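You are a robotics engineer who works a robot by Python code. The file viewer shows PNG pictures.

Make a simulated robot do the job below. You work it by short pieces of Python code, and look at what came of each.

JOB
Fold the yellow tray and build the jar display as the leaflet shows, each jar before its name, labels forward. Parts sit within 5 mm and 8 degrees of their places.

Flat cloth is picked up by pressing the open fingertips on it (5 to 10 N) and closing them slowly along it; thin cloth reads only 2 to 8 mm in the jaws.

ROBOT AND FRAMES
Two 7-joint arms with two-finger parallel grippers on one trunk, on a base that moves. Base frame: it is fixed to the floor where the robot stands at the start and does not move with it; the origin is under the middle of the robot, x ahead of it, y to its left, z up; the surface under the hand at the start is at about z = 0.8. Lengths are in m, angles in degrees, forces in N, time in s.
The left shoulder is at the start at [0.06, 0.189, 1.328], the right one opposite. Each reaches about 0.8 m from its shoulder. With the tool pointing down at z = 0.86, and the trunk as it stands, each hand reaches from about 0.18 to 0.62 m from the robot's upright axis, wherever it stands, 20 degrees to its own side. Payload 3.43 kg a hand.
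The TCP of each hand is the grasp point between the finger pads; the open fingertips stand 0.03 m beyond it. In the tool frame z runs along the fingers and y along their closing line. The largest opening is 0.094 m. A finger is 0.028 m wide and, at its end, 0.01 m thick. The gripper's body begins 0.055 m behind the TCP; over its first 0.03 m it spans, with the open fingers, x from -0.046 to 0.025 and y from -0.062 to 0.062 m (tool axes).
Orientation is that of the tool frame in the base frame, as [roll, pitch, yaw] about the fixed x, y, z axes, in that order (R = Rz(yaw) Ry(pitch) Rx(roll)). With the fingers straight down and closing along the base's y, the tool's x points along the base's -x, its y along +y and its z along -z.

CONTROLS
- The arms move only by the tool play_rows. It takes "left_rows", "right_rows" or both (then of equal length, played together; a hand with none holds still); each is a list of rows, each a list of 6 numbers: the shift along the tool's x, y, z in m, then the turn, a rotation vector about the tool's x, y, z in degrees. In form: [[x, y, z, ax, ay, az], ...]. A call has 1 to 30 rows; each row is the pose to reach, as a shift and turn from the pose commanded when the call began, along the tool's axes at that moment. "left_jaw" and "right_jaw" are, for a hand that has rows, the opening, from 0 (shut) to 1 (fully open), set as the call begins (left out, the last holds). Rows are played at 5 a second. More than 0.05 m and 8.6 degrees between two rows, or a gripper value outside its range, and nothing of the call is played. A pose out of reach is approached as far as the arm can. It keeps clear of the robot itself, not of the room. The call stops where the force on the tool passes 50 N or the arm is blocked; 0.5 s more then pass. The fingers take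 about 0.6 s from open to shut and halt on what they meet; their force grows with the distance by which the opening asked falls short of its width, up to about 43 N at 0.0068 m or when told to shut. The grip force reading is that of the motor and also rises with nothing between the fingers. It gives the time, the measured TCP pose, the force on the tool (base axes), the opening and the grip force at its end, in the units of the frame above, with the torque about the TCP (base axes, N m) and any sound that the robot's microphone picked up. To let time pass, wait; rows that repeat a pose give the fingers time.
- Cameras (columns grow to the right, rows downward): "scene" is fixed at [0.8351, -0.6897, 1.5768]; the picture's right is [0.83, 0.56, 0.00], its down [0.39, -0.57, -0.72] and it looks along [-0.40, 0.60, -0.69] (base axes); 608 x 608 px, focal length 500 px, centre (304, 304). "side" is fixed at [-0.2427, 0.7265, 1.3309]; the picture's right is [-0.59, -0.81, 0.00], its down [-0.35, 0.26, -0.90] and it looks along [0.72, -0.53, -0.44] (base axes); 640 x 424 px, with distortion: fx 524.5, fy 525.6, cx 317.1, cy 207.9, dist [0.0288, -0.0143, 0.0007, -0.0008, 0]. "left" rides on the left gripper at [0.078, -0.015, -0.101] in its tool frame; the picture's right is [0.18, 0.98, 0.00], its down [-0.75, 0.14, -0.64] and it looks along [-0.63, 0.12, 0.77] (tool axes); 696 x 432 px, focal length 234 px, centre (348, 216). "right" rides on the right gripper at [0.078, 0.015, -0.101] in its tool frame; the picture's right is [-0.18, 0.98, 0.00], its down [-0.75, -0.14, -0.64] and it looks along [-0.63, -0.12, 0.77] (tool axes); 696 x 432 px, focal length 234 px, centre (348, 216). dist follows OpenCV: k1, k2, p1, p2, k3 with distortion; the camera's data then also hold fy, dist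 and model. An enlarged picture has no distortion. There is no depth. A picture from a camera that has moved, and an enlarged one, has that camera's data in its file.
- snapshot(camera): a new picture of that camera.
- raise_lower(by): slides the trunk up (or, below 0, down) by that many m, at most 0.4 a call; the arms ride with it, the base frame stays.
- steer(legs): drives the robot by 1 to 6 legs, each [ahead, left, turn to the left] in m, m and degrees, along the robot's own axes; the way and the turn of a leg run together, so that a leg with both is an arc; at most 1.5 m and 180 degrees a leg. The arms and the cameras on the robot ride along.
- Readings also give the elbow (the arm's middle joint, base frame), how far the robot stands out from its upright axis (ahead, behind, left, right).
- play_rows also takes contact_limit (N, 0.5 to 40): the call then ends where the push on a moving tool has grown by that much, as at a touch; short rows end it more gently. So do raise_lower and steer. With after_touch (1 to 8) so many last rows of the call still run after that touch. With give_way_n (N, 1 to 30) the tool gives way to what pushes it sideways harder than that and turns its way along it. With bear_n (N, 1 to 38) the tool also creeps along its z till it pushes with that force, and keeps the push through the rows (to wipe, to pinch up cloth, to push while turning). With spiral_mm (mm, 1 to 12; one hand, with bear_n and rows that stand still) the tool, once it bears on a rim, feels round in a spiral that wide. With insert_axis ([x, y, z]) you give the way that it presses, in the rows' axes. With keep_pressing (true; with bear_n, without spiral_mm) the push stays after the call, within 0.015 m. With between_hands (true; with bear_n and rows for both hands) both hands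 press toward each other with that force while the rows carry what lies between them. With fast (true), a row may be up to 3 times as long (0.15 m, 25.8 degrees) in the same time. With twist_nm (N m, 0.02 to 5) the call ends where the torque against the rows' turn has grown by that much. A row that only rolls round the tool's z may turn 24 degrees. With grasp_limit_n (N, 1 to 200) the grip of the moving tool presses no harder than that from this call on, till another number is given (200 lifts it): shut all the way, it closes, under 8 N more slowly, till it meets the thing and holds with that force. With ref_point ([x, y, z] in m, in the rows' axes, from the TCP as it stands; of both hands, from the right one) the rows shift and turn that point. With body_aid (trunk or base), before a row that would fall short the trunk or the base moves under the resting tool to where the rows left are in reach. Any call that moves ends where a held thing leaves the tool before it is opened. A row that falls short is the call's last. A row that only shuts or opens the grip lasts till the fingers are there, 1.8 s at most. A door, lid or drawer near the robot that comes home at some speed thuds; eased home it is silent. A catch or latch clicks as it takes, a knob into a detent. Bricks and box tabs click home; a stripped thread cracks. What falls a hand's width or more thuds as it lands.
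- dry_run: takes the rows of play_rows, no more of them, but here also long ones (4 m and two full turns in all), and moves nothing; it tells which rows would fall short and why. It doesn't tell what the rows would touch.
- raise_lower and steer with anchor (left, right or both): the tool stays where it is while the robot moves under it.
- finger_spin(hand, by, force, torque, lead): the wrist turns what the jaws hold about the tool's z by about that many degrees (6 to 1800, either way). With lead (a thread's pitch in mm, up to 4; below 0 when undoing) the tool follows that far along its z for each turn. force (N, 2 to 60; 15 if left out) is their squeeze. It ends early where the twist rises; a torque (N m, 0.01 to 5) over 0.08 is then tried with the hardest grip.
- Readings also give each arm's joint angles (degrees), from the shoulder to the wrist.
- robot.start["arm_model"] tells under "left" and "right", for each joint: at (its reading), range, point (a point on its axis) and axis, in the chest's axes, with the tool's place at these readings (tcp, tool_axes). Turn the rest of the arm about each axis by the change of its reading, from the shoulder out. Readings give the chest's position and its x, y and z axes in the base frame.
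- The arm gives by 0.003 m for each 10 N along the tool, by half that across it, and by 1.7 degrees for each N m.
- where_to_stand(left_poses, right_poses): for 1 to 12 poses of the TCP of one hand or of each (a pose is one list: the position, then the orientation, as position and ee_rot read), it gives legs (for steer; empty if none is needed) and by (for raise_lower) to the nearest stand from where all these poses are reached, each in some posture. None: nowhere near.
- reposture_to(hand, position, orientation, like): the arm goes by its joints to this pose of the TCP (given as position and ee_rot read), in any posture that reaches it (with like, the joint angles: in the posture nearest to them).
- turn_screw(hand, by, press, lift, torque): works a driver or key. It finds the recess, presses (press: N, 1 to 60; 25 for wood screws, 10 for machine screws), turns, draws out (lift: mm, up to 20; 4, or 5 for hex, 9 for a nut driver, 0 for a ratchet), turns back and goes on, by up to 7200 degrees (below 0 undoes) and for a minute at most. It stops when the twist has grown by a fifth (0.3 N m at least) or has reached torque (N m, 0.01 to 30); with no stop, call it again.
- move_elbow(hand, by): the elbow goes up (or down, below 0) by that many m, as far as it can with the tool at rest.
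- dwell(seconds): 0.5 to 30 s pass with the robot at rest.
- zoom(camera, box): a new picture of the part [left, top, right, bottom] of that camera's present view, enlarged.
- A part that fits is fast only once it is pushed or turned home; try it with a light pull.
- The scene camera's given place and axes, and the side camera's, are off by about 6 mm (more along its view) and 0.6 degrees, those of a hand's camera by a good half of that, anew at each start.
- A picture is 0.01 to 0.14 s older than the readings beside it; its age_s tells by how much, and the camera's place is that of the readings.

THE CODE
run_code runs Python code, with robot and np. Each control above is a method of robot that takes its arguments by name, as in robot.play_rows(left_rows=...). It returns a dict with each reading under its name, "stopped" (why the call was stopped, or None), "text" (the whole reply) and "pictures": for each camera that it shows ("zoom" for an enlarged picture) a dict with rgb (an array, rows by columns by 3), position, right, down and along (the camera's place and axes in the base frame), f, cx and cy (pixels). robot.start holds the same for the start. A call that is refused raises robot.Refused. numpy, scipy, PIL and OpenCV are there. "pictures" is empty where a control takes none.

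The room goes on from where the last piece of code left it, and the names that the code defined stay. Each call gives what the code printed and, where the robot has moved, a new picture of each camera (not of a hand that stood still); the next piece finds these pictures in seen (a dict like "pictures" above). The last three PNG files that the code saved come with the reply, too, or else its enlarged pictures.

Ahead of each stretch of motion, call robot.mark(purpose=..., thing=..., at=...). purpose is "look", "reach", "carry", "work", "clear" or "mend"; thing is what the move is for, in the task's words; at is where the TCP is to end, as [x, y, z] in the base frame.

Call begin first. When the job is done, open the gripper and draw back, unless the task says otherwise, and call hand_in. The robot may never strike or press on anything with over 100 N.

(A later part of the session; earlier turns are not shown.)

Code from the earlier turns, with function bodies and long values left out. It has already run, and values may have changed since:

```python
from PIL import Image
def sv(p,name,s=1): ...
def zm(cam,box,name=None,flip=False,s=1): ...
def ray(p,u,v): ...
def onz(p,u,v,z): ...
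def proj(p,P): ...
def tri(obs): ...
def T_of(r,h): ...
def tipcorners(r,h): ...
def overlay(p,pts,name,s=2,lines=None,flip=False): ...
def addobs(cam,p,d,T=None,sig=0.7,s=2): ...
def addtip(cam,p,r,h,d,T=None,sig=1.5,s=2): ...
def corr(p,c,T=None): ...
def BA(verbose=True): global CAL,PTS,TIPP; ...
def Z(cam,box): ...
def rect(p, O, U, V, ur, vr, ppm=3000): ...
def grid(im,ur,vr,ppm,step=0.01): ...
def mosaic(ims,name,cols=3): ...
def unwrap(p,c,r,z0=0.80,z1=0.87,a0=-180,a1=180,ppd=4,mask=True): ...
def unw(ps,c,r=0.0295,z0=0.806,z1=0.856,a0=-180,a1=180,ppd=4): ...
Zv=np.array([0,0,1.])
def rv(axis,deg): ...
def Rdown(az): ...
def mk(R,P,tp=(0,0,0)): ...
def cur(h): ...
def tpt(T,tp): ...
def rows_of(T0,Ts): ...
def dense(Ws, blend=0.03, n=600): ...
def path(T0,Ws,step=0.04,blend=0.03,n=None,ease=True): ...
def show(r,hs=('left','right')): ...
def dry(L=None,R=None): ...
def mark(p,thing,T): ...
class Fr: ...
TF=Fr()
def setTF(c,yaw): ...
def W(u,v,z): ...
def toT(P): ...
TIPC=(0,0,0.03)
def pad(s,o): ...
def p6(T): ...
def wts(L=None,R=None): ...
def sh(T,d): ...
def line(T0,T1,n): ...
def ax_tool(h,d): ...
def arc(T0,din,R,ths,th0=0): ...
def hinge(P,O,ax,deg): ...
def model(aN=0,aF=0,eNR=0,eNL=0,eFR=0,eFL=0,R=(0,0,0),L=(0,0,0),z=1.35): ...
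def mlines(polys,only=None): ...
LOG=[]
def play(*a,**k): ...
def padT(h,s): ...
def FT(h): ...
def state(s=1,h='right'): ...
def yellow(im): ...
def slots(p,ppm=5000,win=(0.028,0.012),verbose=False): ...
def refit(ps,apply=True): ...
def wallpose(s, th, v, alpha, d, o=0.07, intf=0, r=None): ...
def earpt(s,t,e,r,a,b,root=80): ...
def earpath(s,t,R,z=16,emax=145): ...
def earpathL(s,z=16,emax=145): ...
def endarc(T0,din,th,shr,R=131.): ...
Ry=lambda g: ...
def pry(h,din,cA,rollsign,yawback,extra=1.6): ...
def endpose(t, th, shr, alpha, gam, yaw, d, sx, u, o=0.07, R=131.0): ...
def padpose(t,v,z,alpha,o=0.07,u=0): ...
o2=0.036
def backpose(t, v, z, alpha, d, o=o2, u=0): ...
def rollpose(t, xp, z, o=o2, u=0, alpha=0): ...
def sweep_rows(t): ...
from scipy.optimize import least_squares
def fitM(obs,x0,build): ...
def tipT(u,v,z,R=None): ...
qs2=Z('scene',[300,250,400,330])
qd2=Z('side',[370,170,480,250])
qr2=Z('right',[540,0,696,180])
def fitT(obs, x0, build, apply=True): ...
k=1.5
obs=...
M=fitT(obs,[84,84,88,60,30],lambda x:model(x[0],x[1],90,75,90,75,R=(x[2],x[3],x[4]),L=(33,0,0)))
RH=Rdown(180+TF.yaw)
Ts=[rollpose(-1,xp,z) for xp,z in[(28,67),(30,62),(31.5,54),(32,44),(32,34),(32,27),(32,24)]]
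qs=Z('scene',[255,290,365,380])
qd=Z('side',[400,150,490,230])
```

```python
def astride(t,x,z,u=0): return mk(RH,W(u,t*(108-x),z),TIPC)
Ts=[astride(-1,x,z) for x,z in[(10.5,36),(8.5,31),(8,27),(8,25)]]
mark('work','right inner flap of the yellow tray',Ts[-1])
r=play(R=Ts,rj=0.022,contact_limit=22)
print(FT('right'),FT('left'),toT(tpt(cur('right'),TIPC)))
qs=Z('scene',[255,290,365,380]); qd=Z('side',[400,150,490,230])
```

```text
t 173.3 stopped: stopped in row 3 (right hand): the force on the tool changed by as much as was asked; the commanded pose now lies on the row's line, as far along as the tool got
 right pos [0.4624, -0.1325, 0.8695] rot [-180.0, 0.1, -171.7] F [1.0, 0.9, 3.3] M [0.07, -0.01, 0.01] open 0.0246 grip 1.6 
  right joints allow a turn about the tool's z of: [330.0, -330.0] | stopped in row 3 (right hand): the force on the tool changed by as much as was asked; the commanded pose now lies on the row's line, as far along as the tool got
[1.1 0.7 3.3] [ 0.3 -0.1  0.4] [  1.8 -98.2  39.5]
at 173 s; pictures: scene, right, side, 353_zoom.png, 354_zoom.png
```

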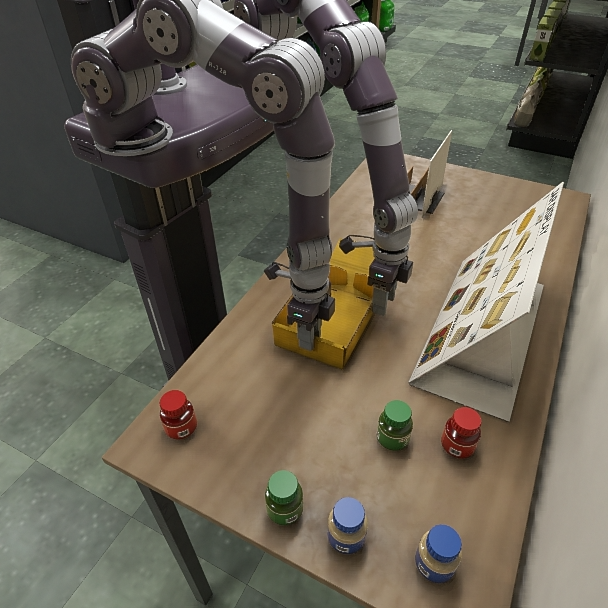

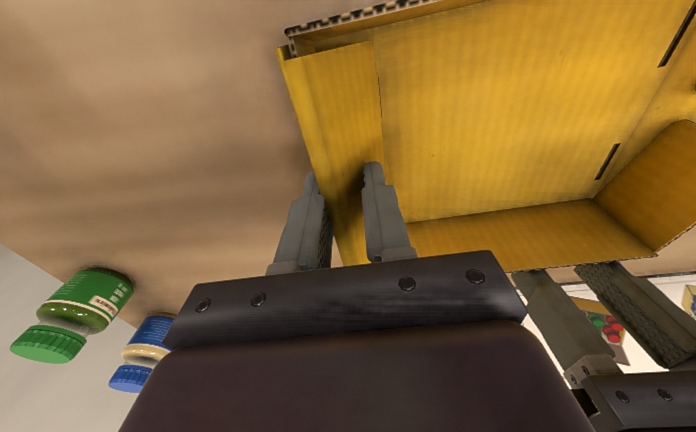

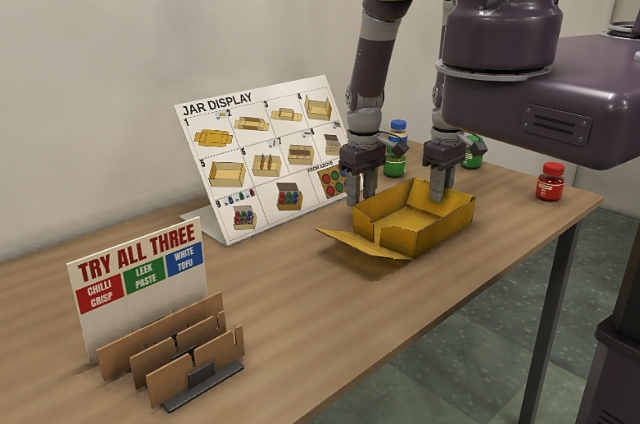

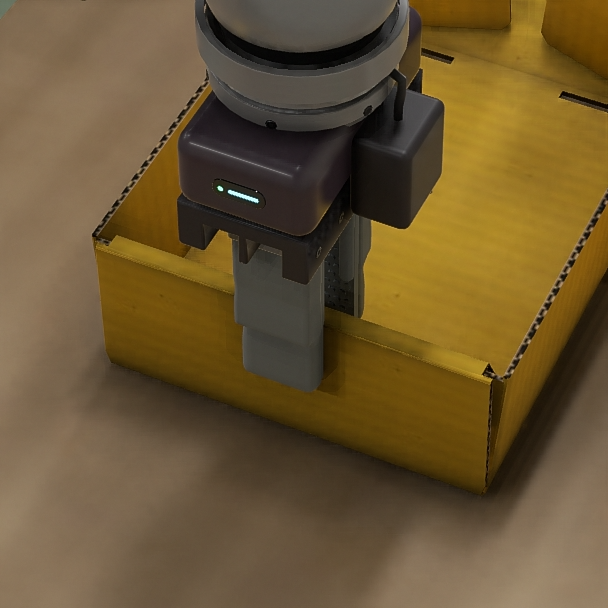

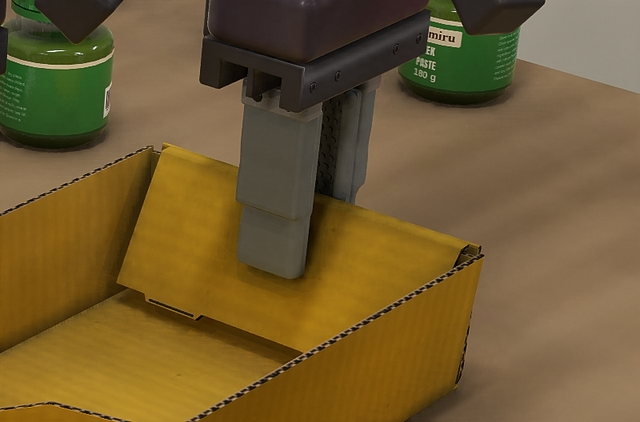

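```python
T0=cur('right')
Ts=[sh(T0,-TF.V*d/1000) for d in(2.5,5,7,7.5,7.5,7.5)]
mark('work','right inner flap of the yellow tray',Ts[-1])
r=play(R=Ts,rj=0.0,grasp_limit_n=40)
print(r['text'])
print(FT('right'),FT('left'),toT(tpt(cur('right'),TIPC)))
qs=Z('scene',[255,290,365,380]); qd=Z('side',[400,150,490,230])
```

```text
t 174.7 stopped: None
 right pos [0.4637, -0.139, 0.8691] rot [178.9, -0.1, -171.4] F [0.7, 0.3, 3.3] M [0.76, -0.13, 0.02] open 0.0144 grip 38.5 
  right joints allow a turn about the tool's z of: [330.0, -330.0]
t: 174.7
left_position: [0.5367, 0.037, 0.8761]
left_ee_rot: [-179.8, 0.3, -173.7]
left_wrist_force: [0.5, 0.8, -0.5]
left_mean force: [0.08, 0.4, -0.28]
left_ft_torque: [-0.01, -0.01, 0.03]
left_opening: 0.04
left_finger_force: 0.1
left_joint angles: [-21.0, 61.5, 47.2, 47.0, 0.1, 23.9, 27.3]
left_elbow: [0.4013, 0.0909, 1.3145]
right_position: [0.4637, -0.139, 0.8691]
right_ee_rot: [178.9, -0.1, -171.4]
right_wrist_force: [0.7, 0.3, 3.3]
right_mean force: [-0.14, 1.17, 5.15]
right_ft_torque: [0.76, -0.13, 0.02]
right_opening: 0.0144
right_finger_force: 38.5
right_joint angles: [-8.3, 58.2, 41.3, 79.3, 42.6, 1.4, -42.9]
right_elbow: [0.4228, -0.1485, 1.345]
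right joints allow a turn about the tool's z of: [330.0, -330.0]
trunk travel left (down, up): [-0.895, 0.095]
robot x, y, heading: [0.0814, -0.0024, -0.1]
stands out: [0.507, 0.235, 0.273, 0.263]
chest position: [0.0817, -0.0008, 1.3221]
chest axes: [[1.0, -0.0011, -0.0019], [0.0011, 1.0, 0.0002], [0.0019, -0.0002, 1.0]]
[0.7 0.2 3.3] [ 0.6  0.7 -0.5] [   2.  -104.3   39.1]
at 175 s; pictures: scene, right, side, 357_zoom.png, 358_zoom.png
```

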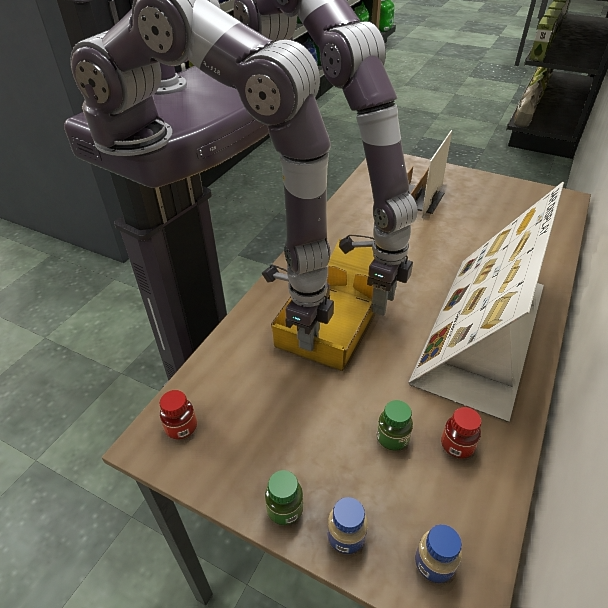

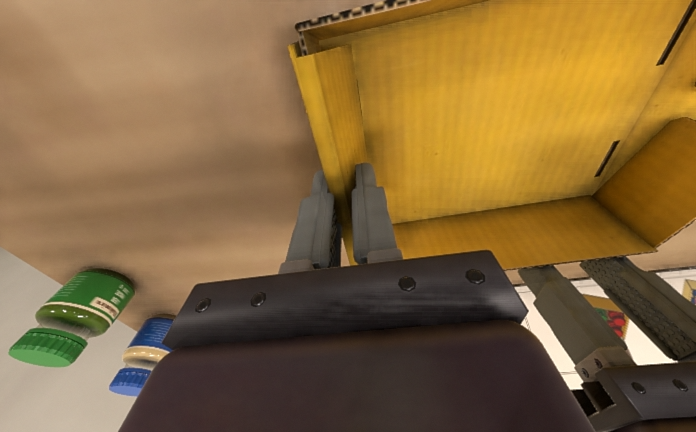

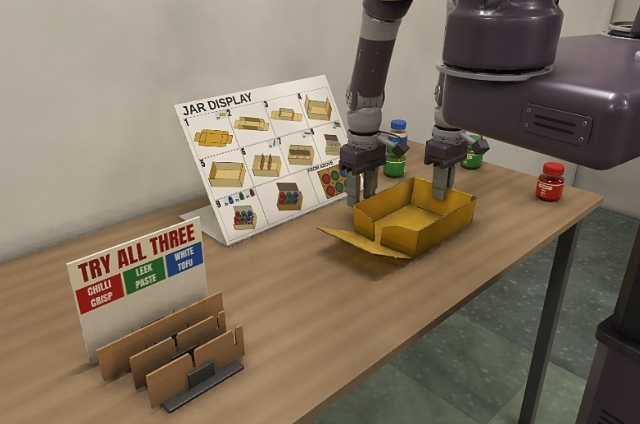

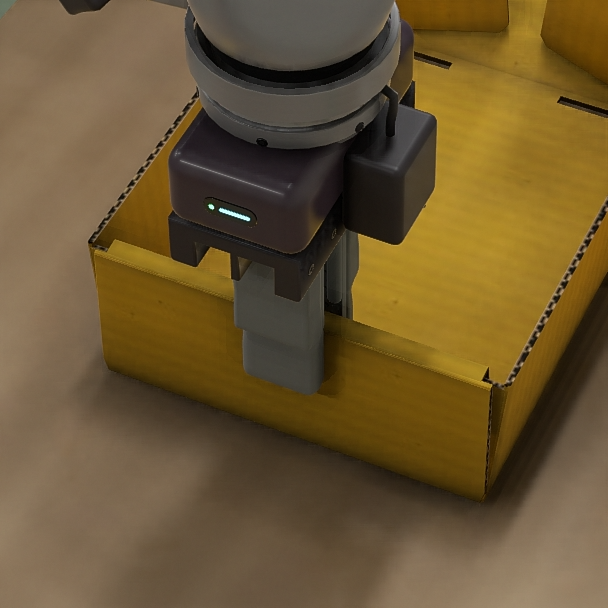

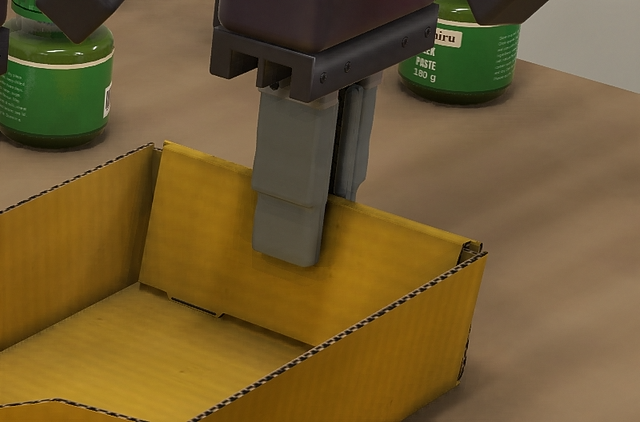

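```python
qa=Z('side',[412,190,442,220]); qb=Z('side',[455,185,485,215]); ql=Z('left',[60,0,220,150]); qr=Z('right',[280,10,400,110])
mosaic
Image.fromarray(qa['rgb']).save('a.png');Image.fromarray(ql['rgb']).save('b.png');Image.fromarray(qr['rgb']).save('c.png')
```

```text
at 175 s; pictures: a.png, b.png, c.png
```

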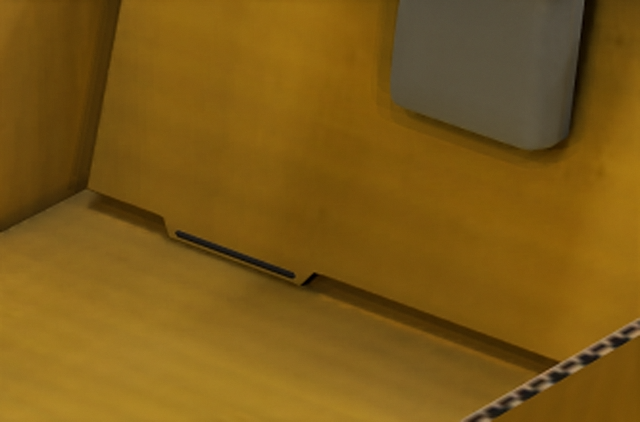

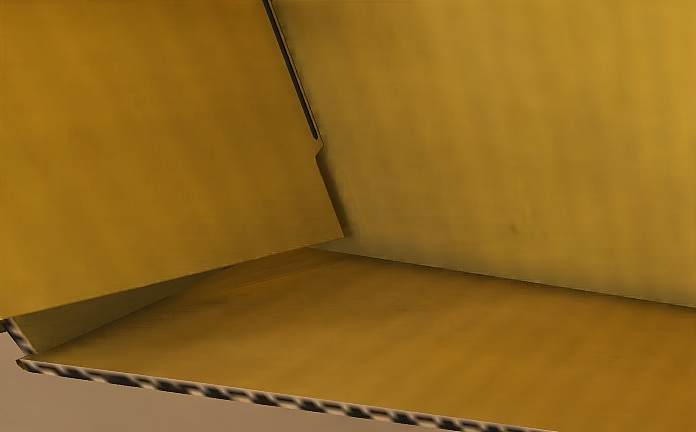

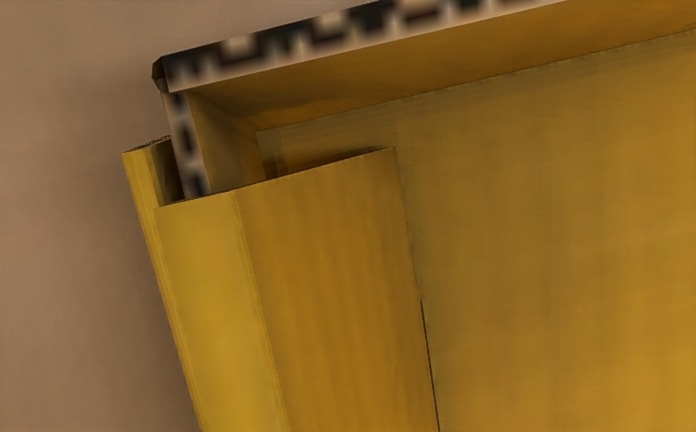

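```python
ql=Z('left',[250,140,460,280]); Image.fromarray(ql['rgb']).save('a.png')
qr=Z('right',[480,240,696,400]); Image.fromarray(qr['rgb']).save('b.png')
qd=Z('side',[335,160,395,215]); Image.fromarray(qd['rgb']).save('c.png')
```

```text
at 175 s; pictures: a.png, b.png, c.png
```

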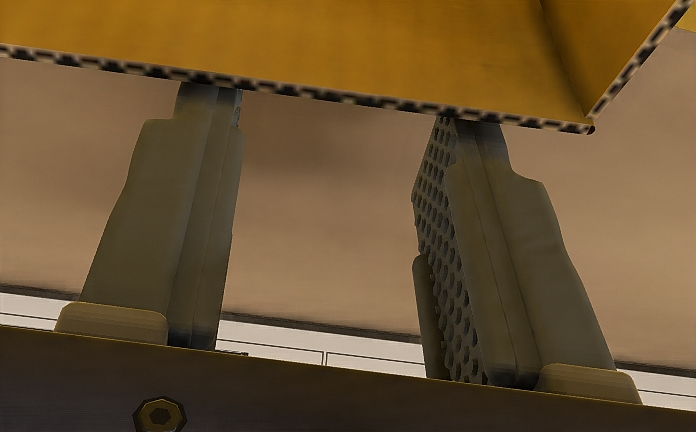

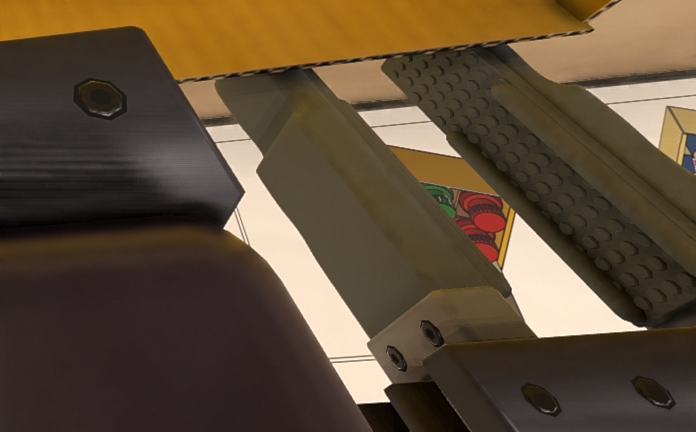

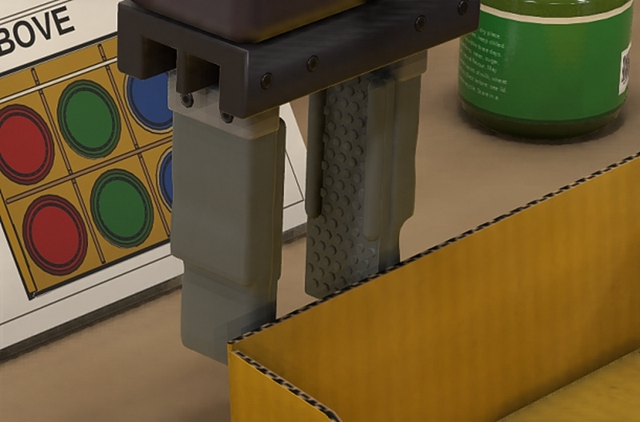

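```python
o3=0.052
Ts=[rollpose(-1,xp,z,o=o3,alpha=a) for xp,z,a in[(29.7,39.5,0),(29.7,39,0),(29.7,35,0),(29.5,30,-1),(29.2,25,-3),(29,20,-5),(29,16,-6)]]
mark('work','right inner flap of the yellow tray',Ts[-1])
r=play(R=Ts,rj=o3,contact_limit=20)
print(FT('right'),FT('left'),toT(tpt(cur('right'),(0,o3/2,0.03))))
qs=Z('scene',[255,290,365,380]); qd=Z('side',[400,150,490,230])
```

```text
t 177.4 stopped: None
 right pos [0.4577, -0.1378, 0.8478] rot [-172.8, 0.1, -172.0] F [0.3, 0.3, 0.4] M [0.05, 0.01, -0.03] open 0.052 grip 1.8 
  right joints allow a turn about the tool's z of: [330.0, -130.0]
[0.3 0.3 0.4] [0.4 0.9 0.8] [ -3.5 -80.7  14.8]
at 177 s; pictures: scene, right, side, 368_zoom.png, 369_zoom.png
```

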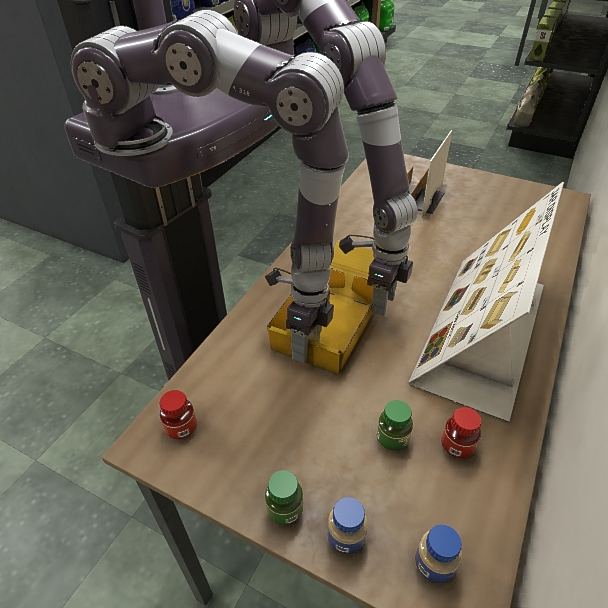

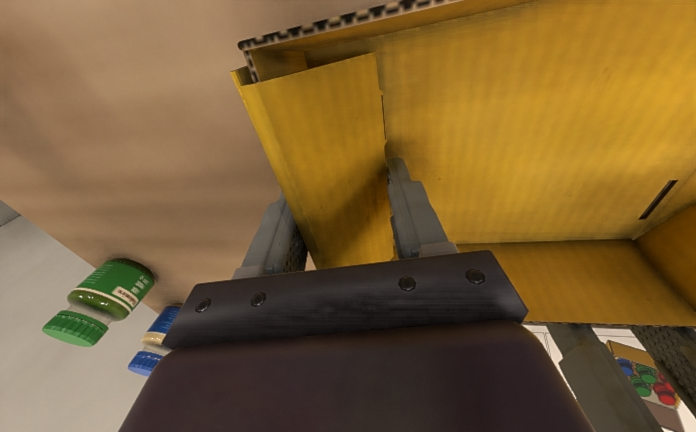

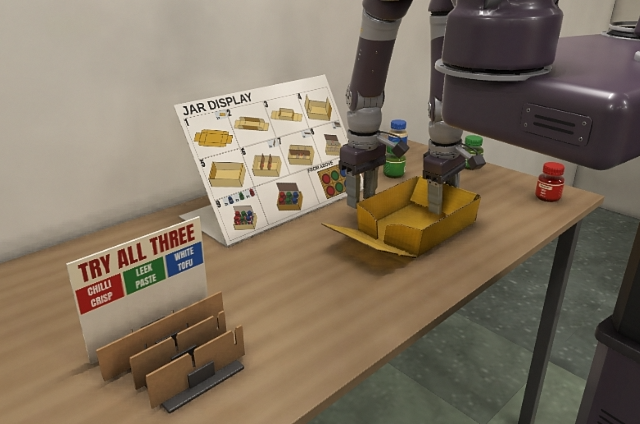

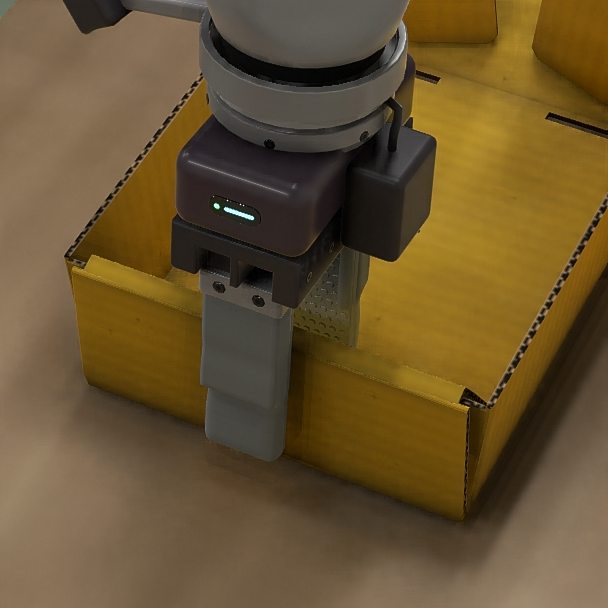

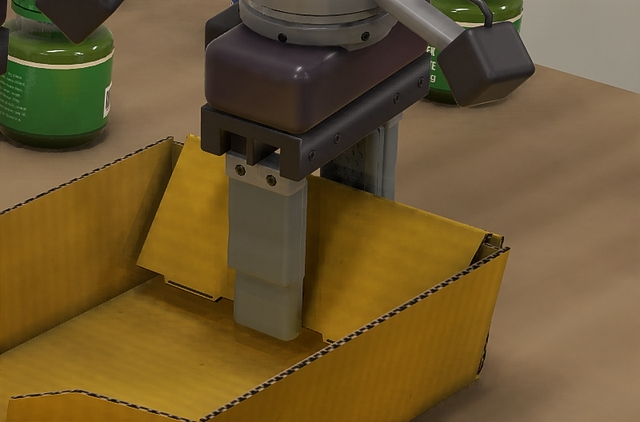

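```python
T0=cur('right')
Ts=[sh(T0,-TF.V*d/1000) for d in(1,2,3,3,3,3,3)]
mark('work','right inner flap of the yellow tray',Ts[-1])
r=play(R=Ts,rj=0.0,grasp_limit_n=25)
print([l for l in r['text'].split('\n') if 'sound' in l or 'click' in l or 'heard' in l])
print(FT('right'),FT('left'),toT(tpt(cur('right'),TIPC)))
qs=Z('scene',[255,290,365,380]); qd=Z('side',[400,150,490,230])
```

```text
t 179.6 stopped: None
 right pos [0.4595, -0.1401, 0.8484] rot [-173.8, 0.1, -171.7] F [-0.2, -1.7, 4.8] M [0.84, 0.12, 0.06] open 0.0151 grip 25.3 
  right joints allow a turn about the tool's z of: [330.0, -130.0]
[]
[-0.4 -1.7  4.8] [ 0.3 -0.3  1.2] [  -2.2 -108.5   18.6]
at 180 s; pictures: scene, right, side, 372_zoom.png, 373_zoom.png
```

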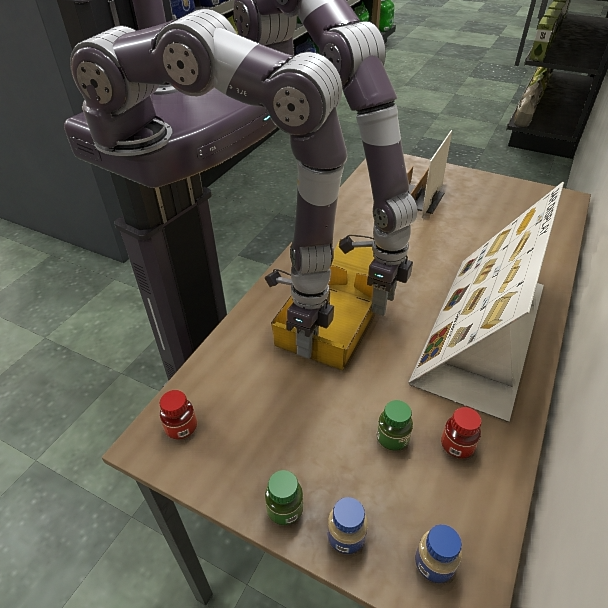

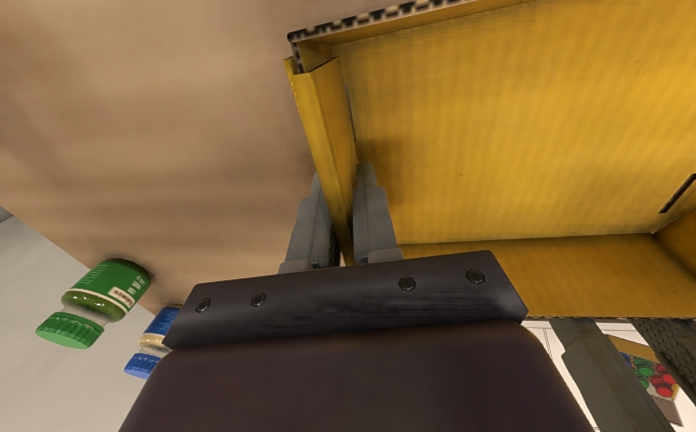

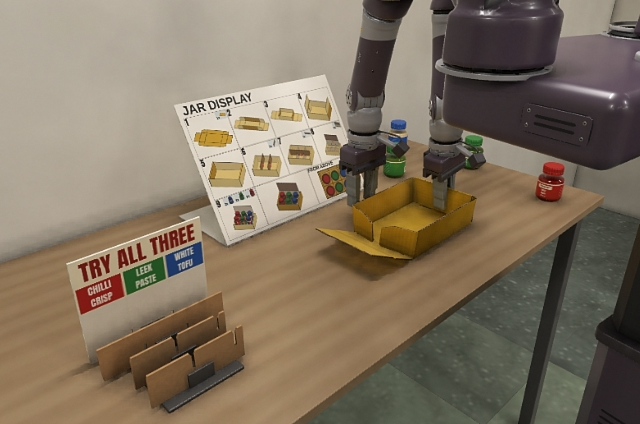

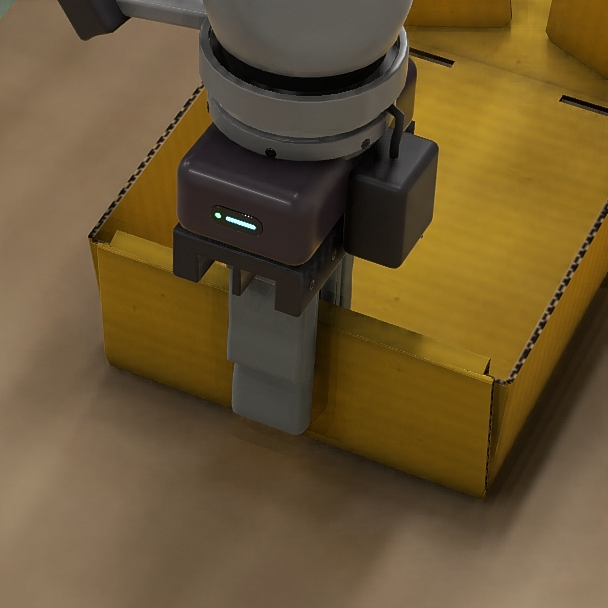

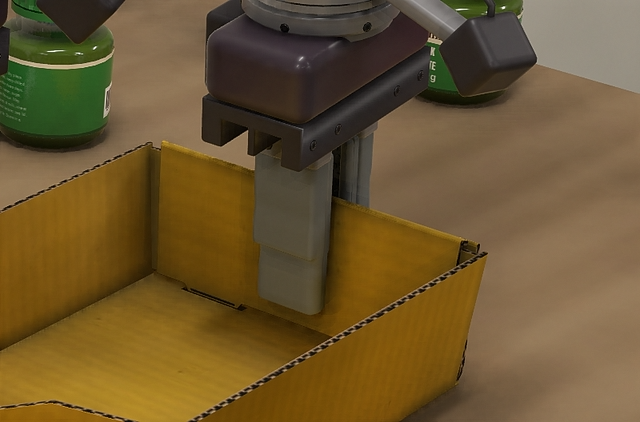

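```python
print(r['text'][:200]); print([k for k in r if k not in LOG[0]])
qa=Z('side',[418,192,442,216]); ql=Z('left',[40,0,200,150]); qr=Z('right',[280,25,400,165])
Image.fromarray(qa['rgb']).save('a.png');Image.fromarray(ql['rgb']).save('b.png');Image.fromarray(qr['rgb']).save('c.png')
```

```text
t: 179.6
left_position: [0.5366, 0.0368, 0.8761]
left_ee_rot: [-179.8, 0.3, -173.7]
left_wrist_force: [0.3, -0.3, 1.2]
left_mean force: [0.19, -0.28, 0.04]
left_ft_torque: [0.01, 0.04, -0.01]
left_ope
['left_mean force', 'right_mean force', 'pictures']
at 180 s; pictures: a.png, b.png, c.png
```

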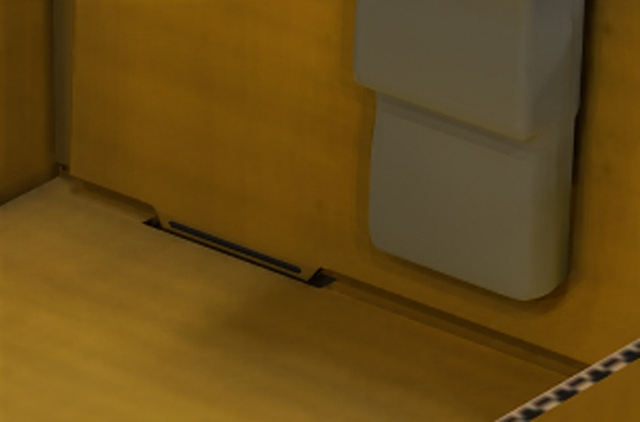

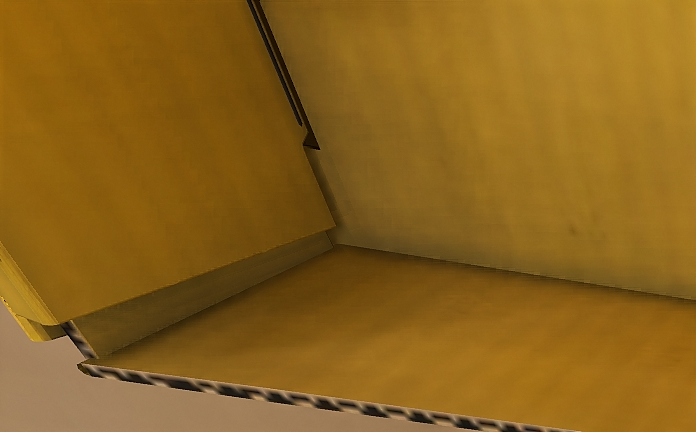

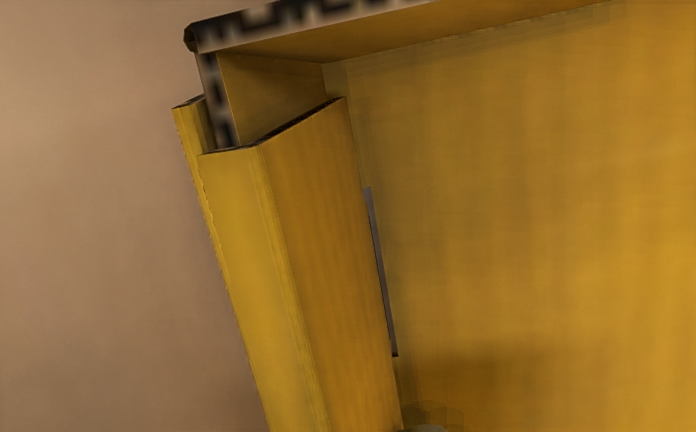

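```python
def snd(r):
    base=('t:','left_','right_','trunk','robot x','stands','chest','right joints','left joints')
    print('extra:',[l for l in r['text'].split('\n') if not l.startswith(base)])
T0=cur('right')
Ts=[sh(T0,-Zv*d/1000) for d in(1,2.5,4,5.5,7,7)]
mark('work','right inner flap tabs into the base slots',Ts[-1])
r=play(R=Ts,rj=0.0,grasp_limit_n=15); snd(r)
print(FT('right'),FT('left'),toT(tpt(cur('right'),TIPC)))
qa=Z('side',[418,192,442,216]); qd=Z('side',[400,150,490,230]); qr=Z('right',[280,25,400,165])
```

```text
t 181.0 stopped: None
 right pos [0.4605, -0.1407, 0.8474] rot [-173.8, 0.2, -171.9] F [2.0, 0.5, 21.5] M [0.65, 0.18, 0.09] open 0.0151 grip 15.2 
  right joints allow a turn about the tool's z of: [330.0, -130.0]
extra: []
[ 2.1  0.2 21.5] [ 0.6  0.4 -0.5] [  -1.3 -109.3   17.6]
at 181 s; pictures: scene, side, 379_zoom.png, 380_zoom.png, 381_zoom.png
```

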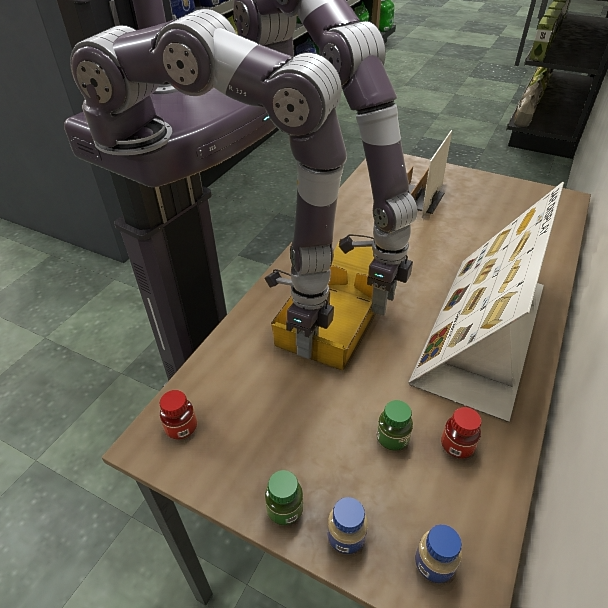

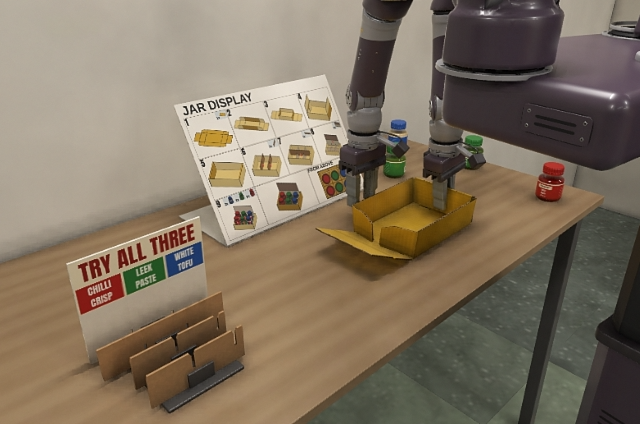

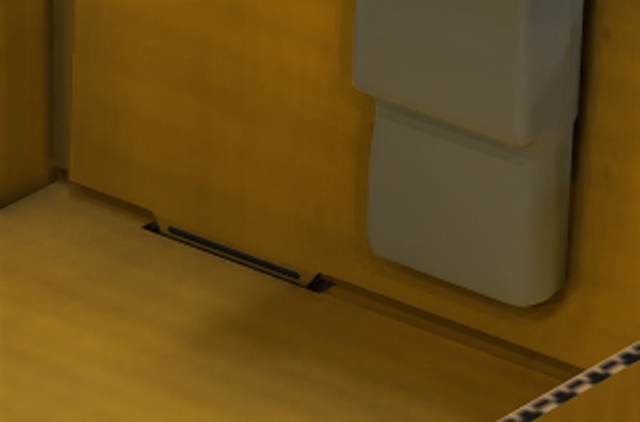

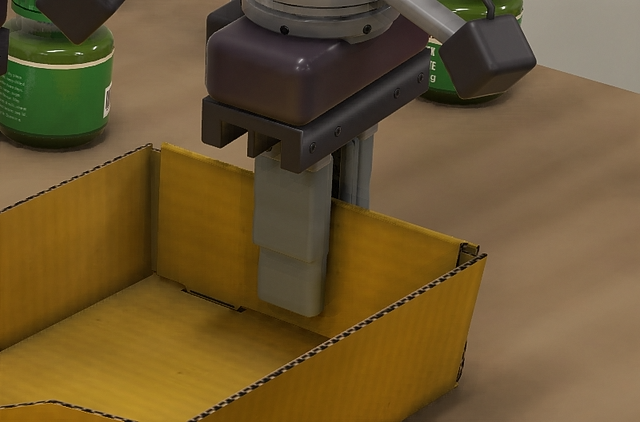

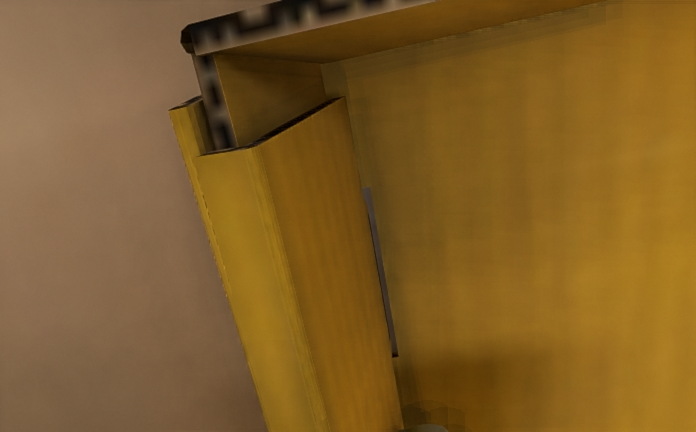

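```python
T0=cur('right')
Ts=[sh(T0,-Zv*d/1000) for d in(0.5,1,1.5,1.5)]
r=play(R=Ts,rj=0.0,grasp_limit_n=9); snd(r)
print(FT('right'),FT('left'),toT(tpt(cur('right'),TIPC)))
qa=Z('side',[418,192,442,216]); qd=Z('side',[400,150,490,230]); qr=Z('right',[280,25,400,165])
```

```text
t 181.9 stopped: None
 right pos [0.4609, -0.1405, 0.8442] rot [-173.8, 0.2, -171.9] F [1.8, 0.8, 13.2] M [0.47, 0.09, 0.03] open 0.0163 grip 8.9 
  right joints allow a turn about the tool's z of: [330.0, -130.0]
extra: []
[ 1.9  0.5 13.2] [0.6 0.1 0.5] [  -0.9 -109.1   14.4]
at 182 s; pictures: scene, right, side, 384_zoom.png, 385_zoom.png, 386_zoom.png
```

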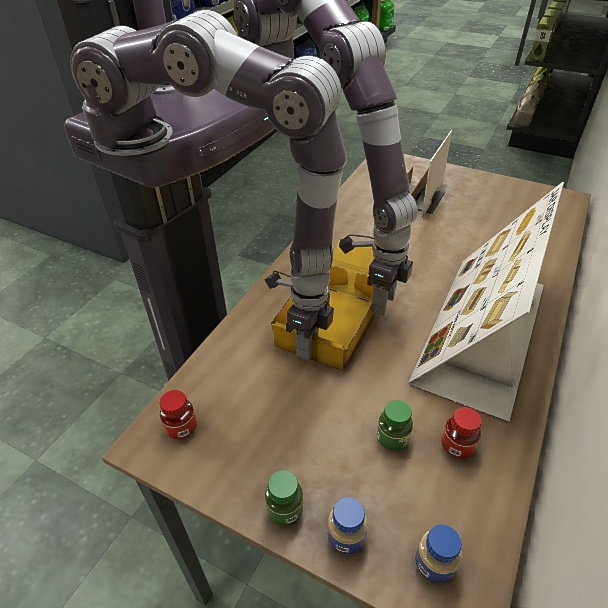

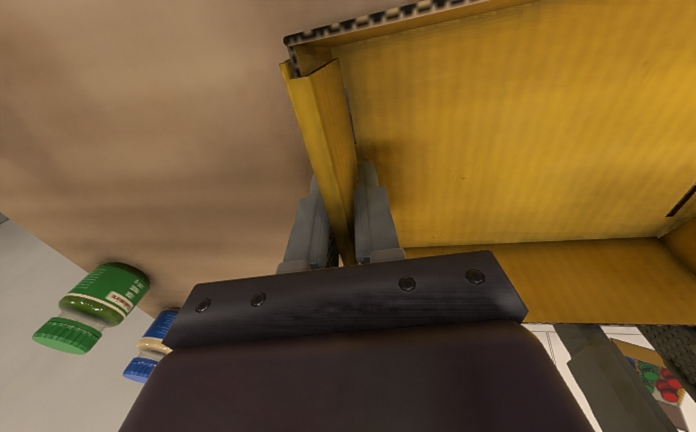

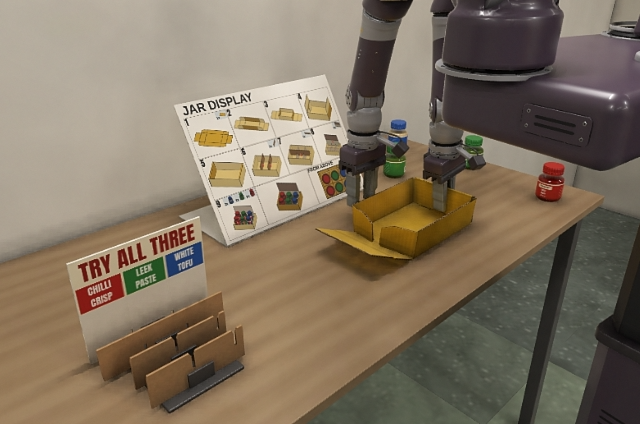

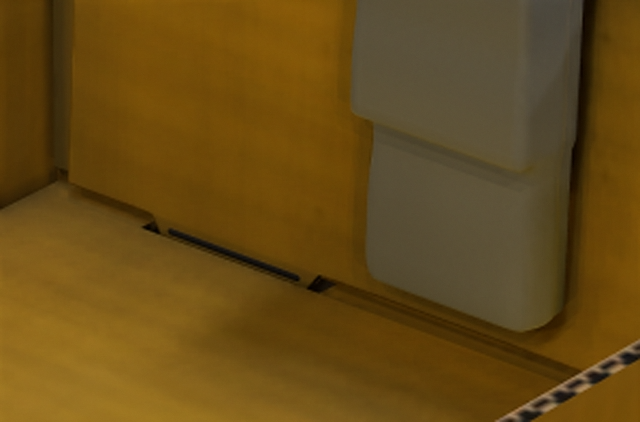

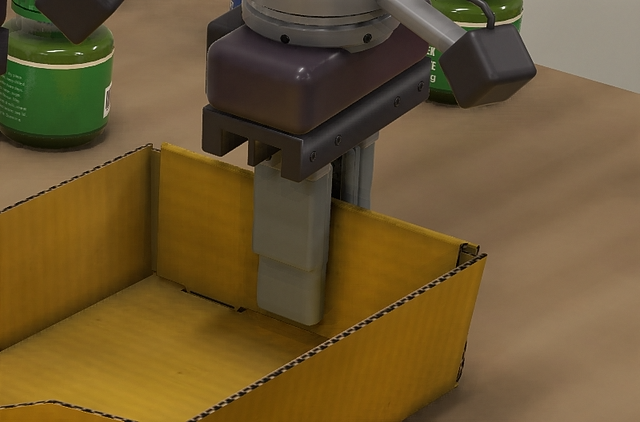

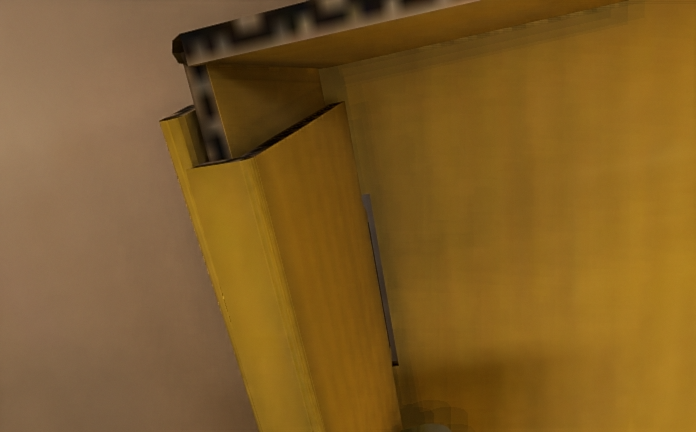

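```python
ks=set()
for i,l in enumerate(LOG):
    new=[k for k in l if k not in ks]; ks|=set(l)
    if i and new: print(i,{k:l[k] for k in new})
print(r['text'])
qa=Z('side',[455,186,479,210]); qb=Z('scene',[334,346,358,370]); qc=Z('scene',[264,320,288,344])
Image.fromarray(qa['rgb']).save('a.png');Image.fromarray(qb['rgb']).save('b.png');Image.fromarray(qc['rgb']).save('c.png')
```

```text
1 {'left_mean force': [-3.99, 3.83, 27.38], 'right_mean force': [0.09, 0.01, -0.23], "left joints allow a turn about the tool's z of": [360.0, -130.0]}
2 {'stopped in row 7 (right hand)': "the force on the tool changed by as much as was asked; the commanded pose now lies on the row's line, as far along as the tool got"}
12 {'stopped in row 3 (right hand)': "the force on the tool changed by as much as was asked; the commanded pose now lies on the row's line, as far along as the tool got"}
16 {'stopped in row 8 (right hand)': "the force on the tool changed by as much as was asked; the commanded pose now lies on the row's line, as far along as the tool got"}
42 {'right_still pressing with': 32}
49 {'stopped in row 4 (left hand)': "the force on the tool changed by as much as was asked; the commanded pose now lies on the row's line, as far along as the tool got"}
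54 {'stopped in row 7 (left hand)': "the force on the tool changed by as much as was asked; the commanded pose now lies on the row's line, as far along as the tool got"}
63 {'stopped in row 5 (right hand)': "the force on the tool changed by as much as was asked; the commanded pose now lies on the row's line, as far along as the tool got"}
68 {'stopped in row 6 (right hand)': "the force on the tool changed by as much as was asked; the commanded pose now lies on the row's line, as far along as the tool got"}
t: 181.9
left_position: [0.5369, 0.0373, 0.8766]
left_ee_rot: [-179.8, 0.3, -173.7]
left_wrist_force: [0.6, 0.2, 0.5]
left_ft_torque: [-0.03, -0.01, -0.01]
left_opening: 0.04
left_finger_force: 0.0
left_joint angles: [-21.0, 61.5, 47.1, 46.9, 0.1, 23.9, 27.3]
left_elbow: [0.4013, 0.0909, 1.3145]
right_position: [0.4609, -0.1405, 0.8442]
right_ee_rot: [-173.8, 0.2, -171.9]
right_wrist_force: [1.8, 0.8, 13.2]
right_ft_torque: [0.47, 0.09, 0.03]
right_opening: 0.0163
right_finger_force: 8.9
right_joint angles: [-12.7, 75.6, 16.7, 92.5, 53.5, -7.8, -48.8]
right_elbow: [0.4416, -0.1203, 1.3233]
right joints allow a turn about the tool's z of: [330.0, -130.0]
trunk travel left (down, up): [-0.895, 0.095]
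robot x, y, heading: [0.0814, -0.0024, -0.1]
stands out: [0.507, 0.235, 0.273, 0.267]
chest position: [0.0817, -0.0004, 1.3222]
chest axes: [[1.0, -0.0011, -0.0013], [0.0011, 1.0, -0.0001], [0.0013, 0.0001, 1.0]]
at 182 s; pictures: a.png, b.png, c.png
```

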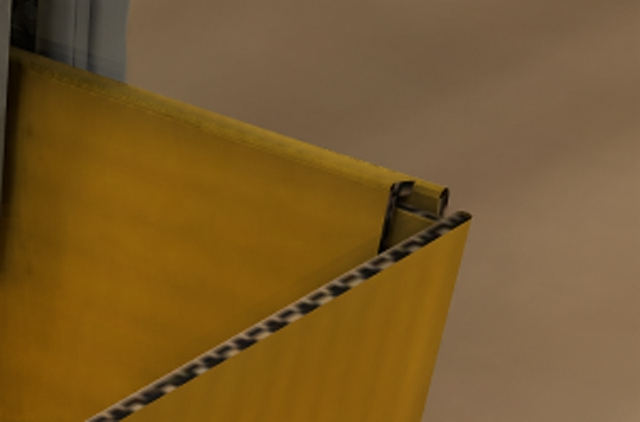

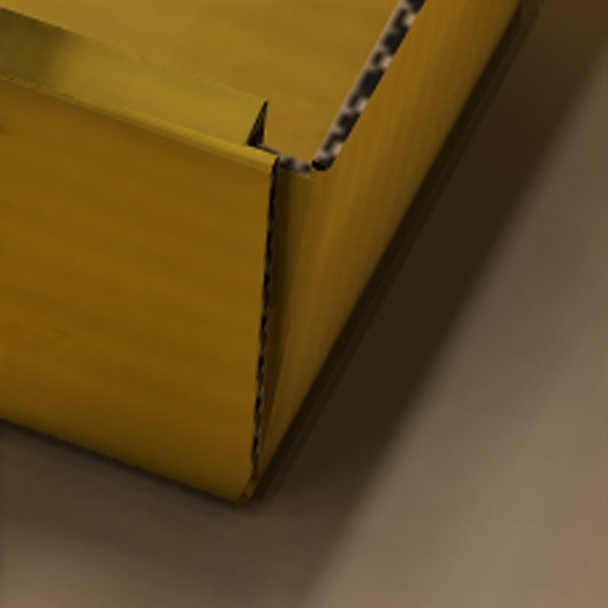

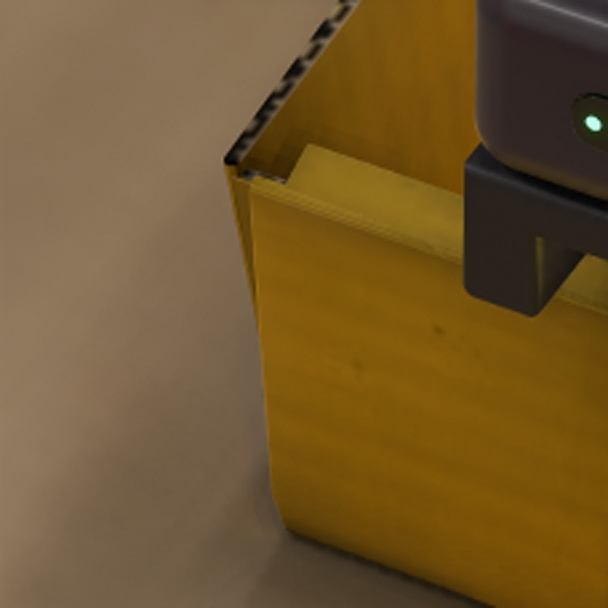

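```python
def jac(p,P):
    P=np.array(P,float); a=proj(p,np.array([W(*P)]))[0]
    return a,[ (proj(p,np.array([W(*(P+d))]))[0]-a).round(2) for d in np.eye(3)]
print(jac(qb,(73.3,-108,66.7))); print(jac(qc,(-73.3,-108,66.7))); print(jac(qa,(-73.3,-108,66.7)))
qt=Z('side',[418,192,442,216]); print(jac(qt,(40,-101,2.7)))
qr=Z('right',[275,50,345,95]); Image.fromarray(qr['rgb']).save('a.png'); print(jac(qr,(-73.3,-108,66.7)))
```

```text
(array([240.8368, 139.8156]), [array([7.72, 2.66]), array([ 3.21, -5.67]), array([ 0.33, -5.55])])
(array([282.9162, 184.434 ]), [array([7.01, 2.41]), array([ 3.75, -5.17]), array([-0.42, -5.54])])
(array([416.9398, 167.8591]), [array([-6.49, -2.13]), array([-3.81,  2.15]), array([ 0.92, -6.62])])
(array([236.4896, 254.712 ]), [array([-5.59, -2.06]), array([-3.9 ,  2.07]), array([ 0.58, -6.03])])
(array([ 76.7798, 326.851 ]), [array([11.8 , 35.96]), array([30.2, -6.1]), array([-10.48,   7.61])])
at 182 s; pictures: a.png
```

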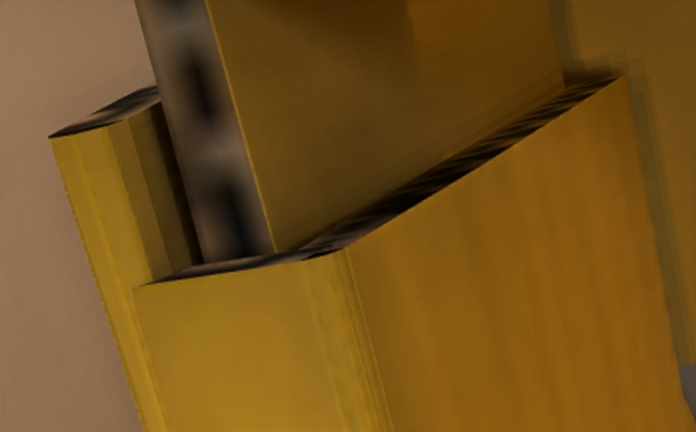

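```python
qs2=Z('scene',[300,270,400,370]); qr2=Z('right',[600,130,696,240])
for q in (qs2,qr2): print(slots(q,verbose=True))
overlay(qs2,[W(s*40.3,t*101.6,2.7) for s in(-1,1) for t in(-1,1)],'a.png',s=1.5,lines=mlines(model(85,85,90,75,90,75,R=(90,77,103),L=(30,0,0)),['wR','F','mR']))
```

```text
sRN 56.0 24.0
sRF 0.2 0.2
sRF 0.2 0.2
sRF 56.0 7.6
sLN 44.0 24.0
sLN 0.6 0.4
sLN 0.6 0.6
sLN 0.6 0.6
sLN 0.2 0.2
sLN 0.4 0.8
sLN 0.4 1.0
sLN 0.4 0.6
sLN 0.4 0.4
sLN 0.6 0.6
sLN 0.4 0.4
sLF 9.6 24.0
sLF 0.2 0.2
sLF 0.6 0.4
sLF 0.8 0.6
sLF 0.6 0.6
sLF 0.6 0.4
sLF 0.2 0.4
sLF 0.2 0.4
sLF 0.4 0.4
sLF 0.2 0.2
sLF 0.2 0.2
sLF 0.2 0.2
sLF 0.2 0.2
sLF 31.8 5.0
sLF 0.6 0.6
sLF 0.2 0.2
sLF 0.2 0.4
sLF 0.4 0.4
sLF 0.4 0.2
sLF 0.2 0.2
sLF 0.4 0.6
sLF 0.2 0.2
sLF 0.4 0.2
sLF 0.2 0.2
{'sLF': (array([ 40.3, 101.6]), array([ 40.8086, 102.0218]))}
sRN 56.0 24.0
sRF 56.0 24.0
sLN 56.0 24.0
sLF 42.4 24.0
sLF 0.4 0.2
sLF 10.6 5.4
sLF 0.2 0.2
sLF 0.4 0.6
sLF 0.2 0.2
sLF 3.8 2.8
sLF 0.2 0.2
sLF 0.2 0.2
sLF 4.2 2.4
sLF 0.4 0.2
sLF 0.8 0.6
sLF 0.4 0.2
sLF 0.2 0.2
sLF 0.2 0.2
{}
at 182 s; pictures: a.png
```

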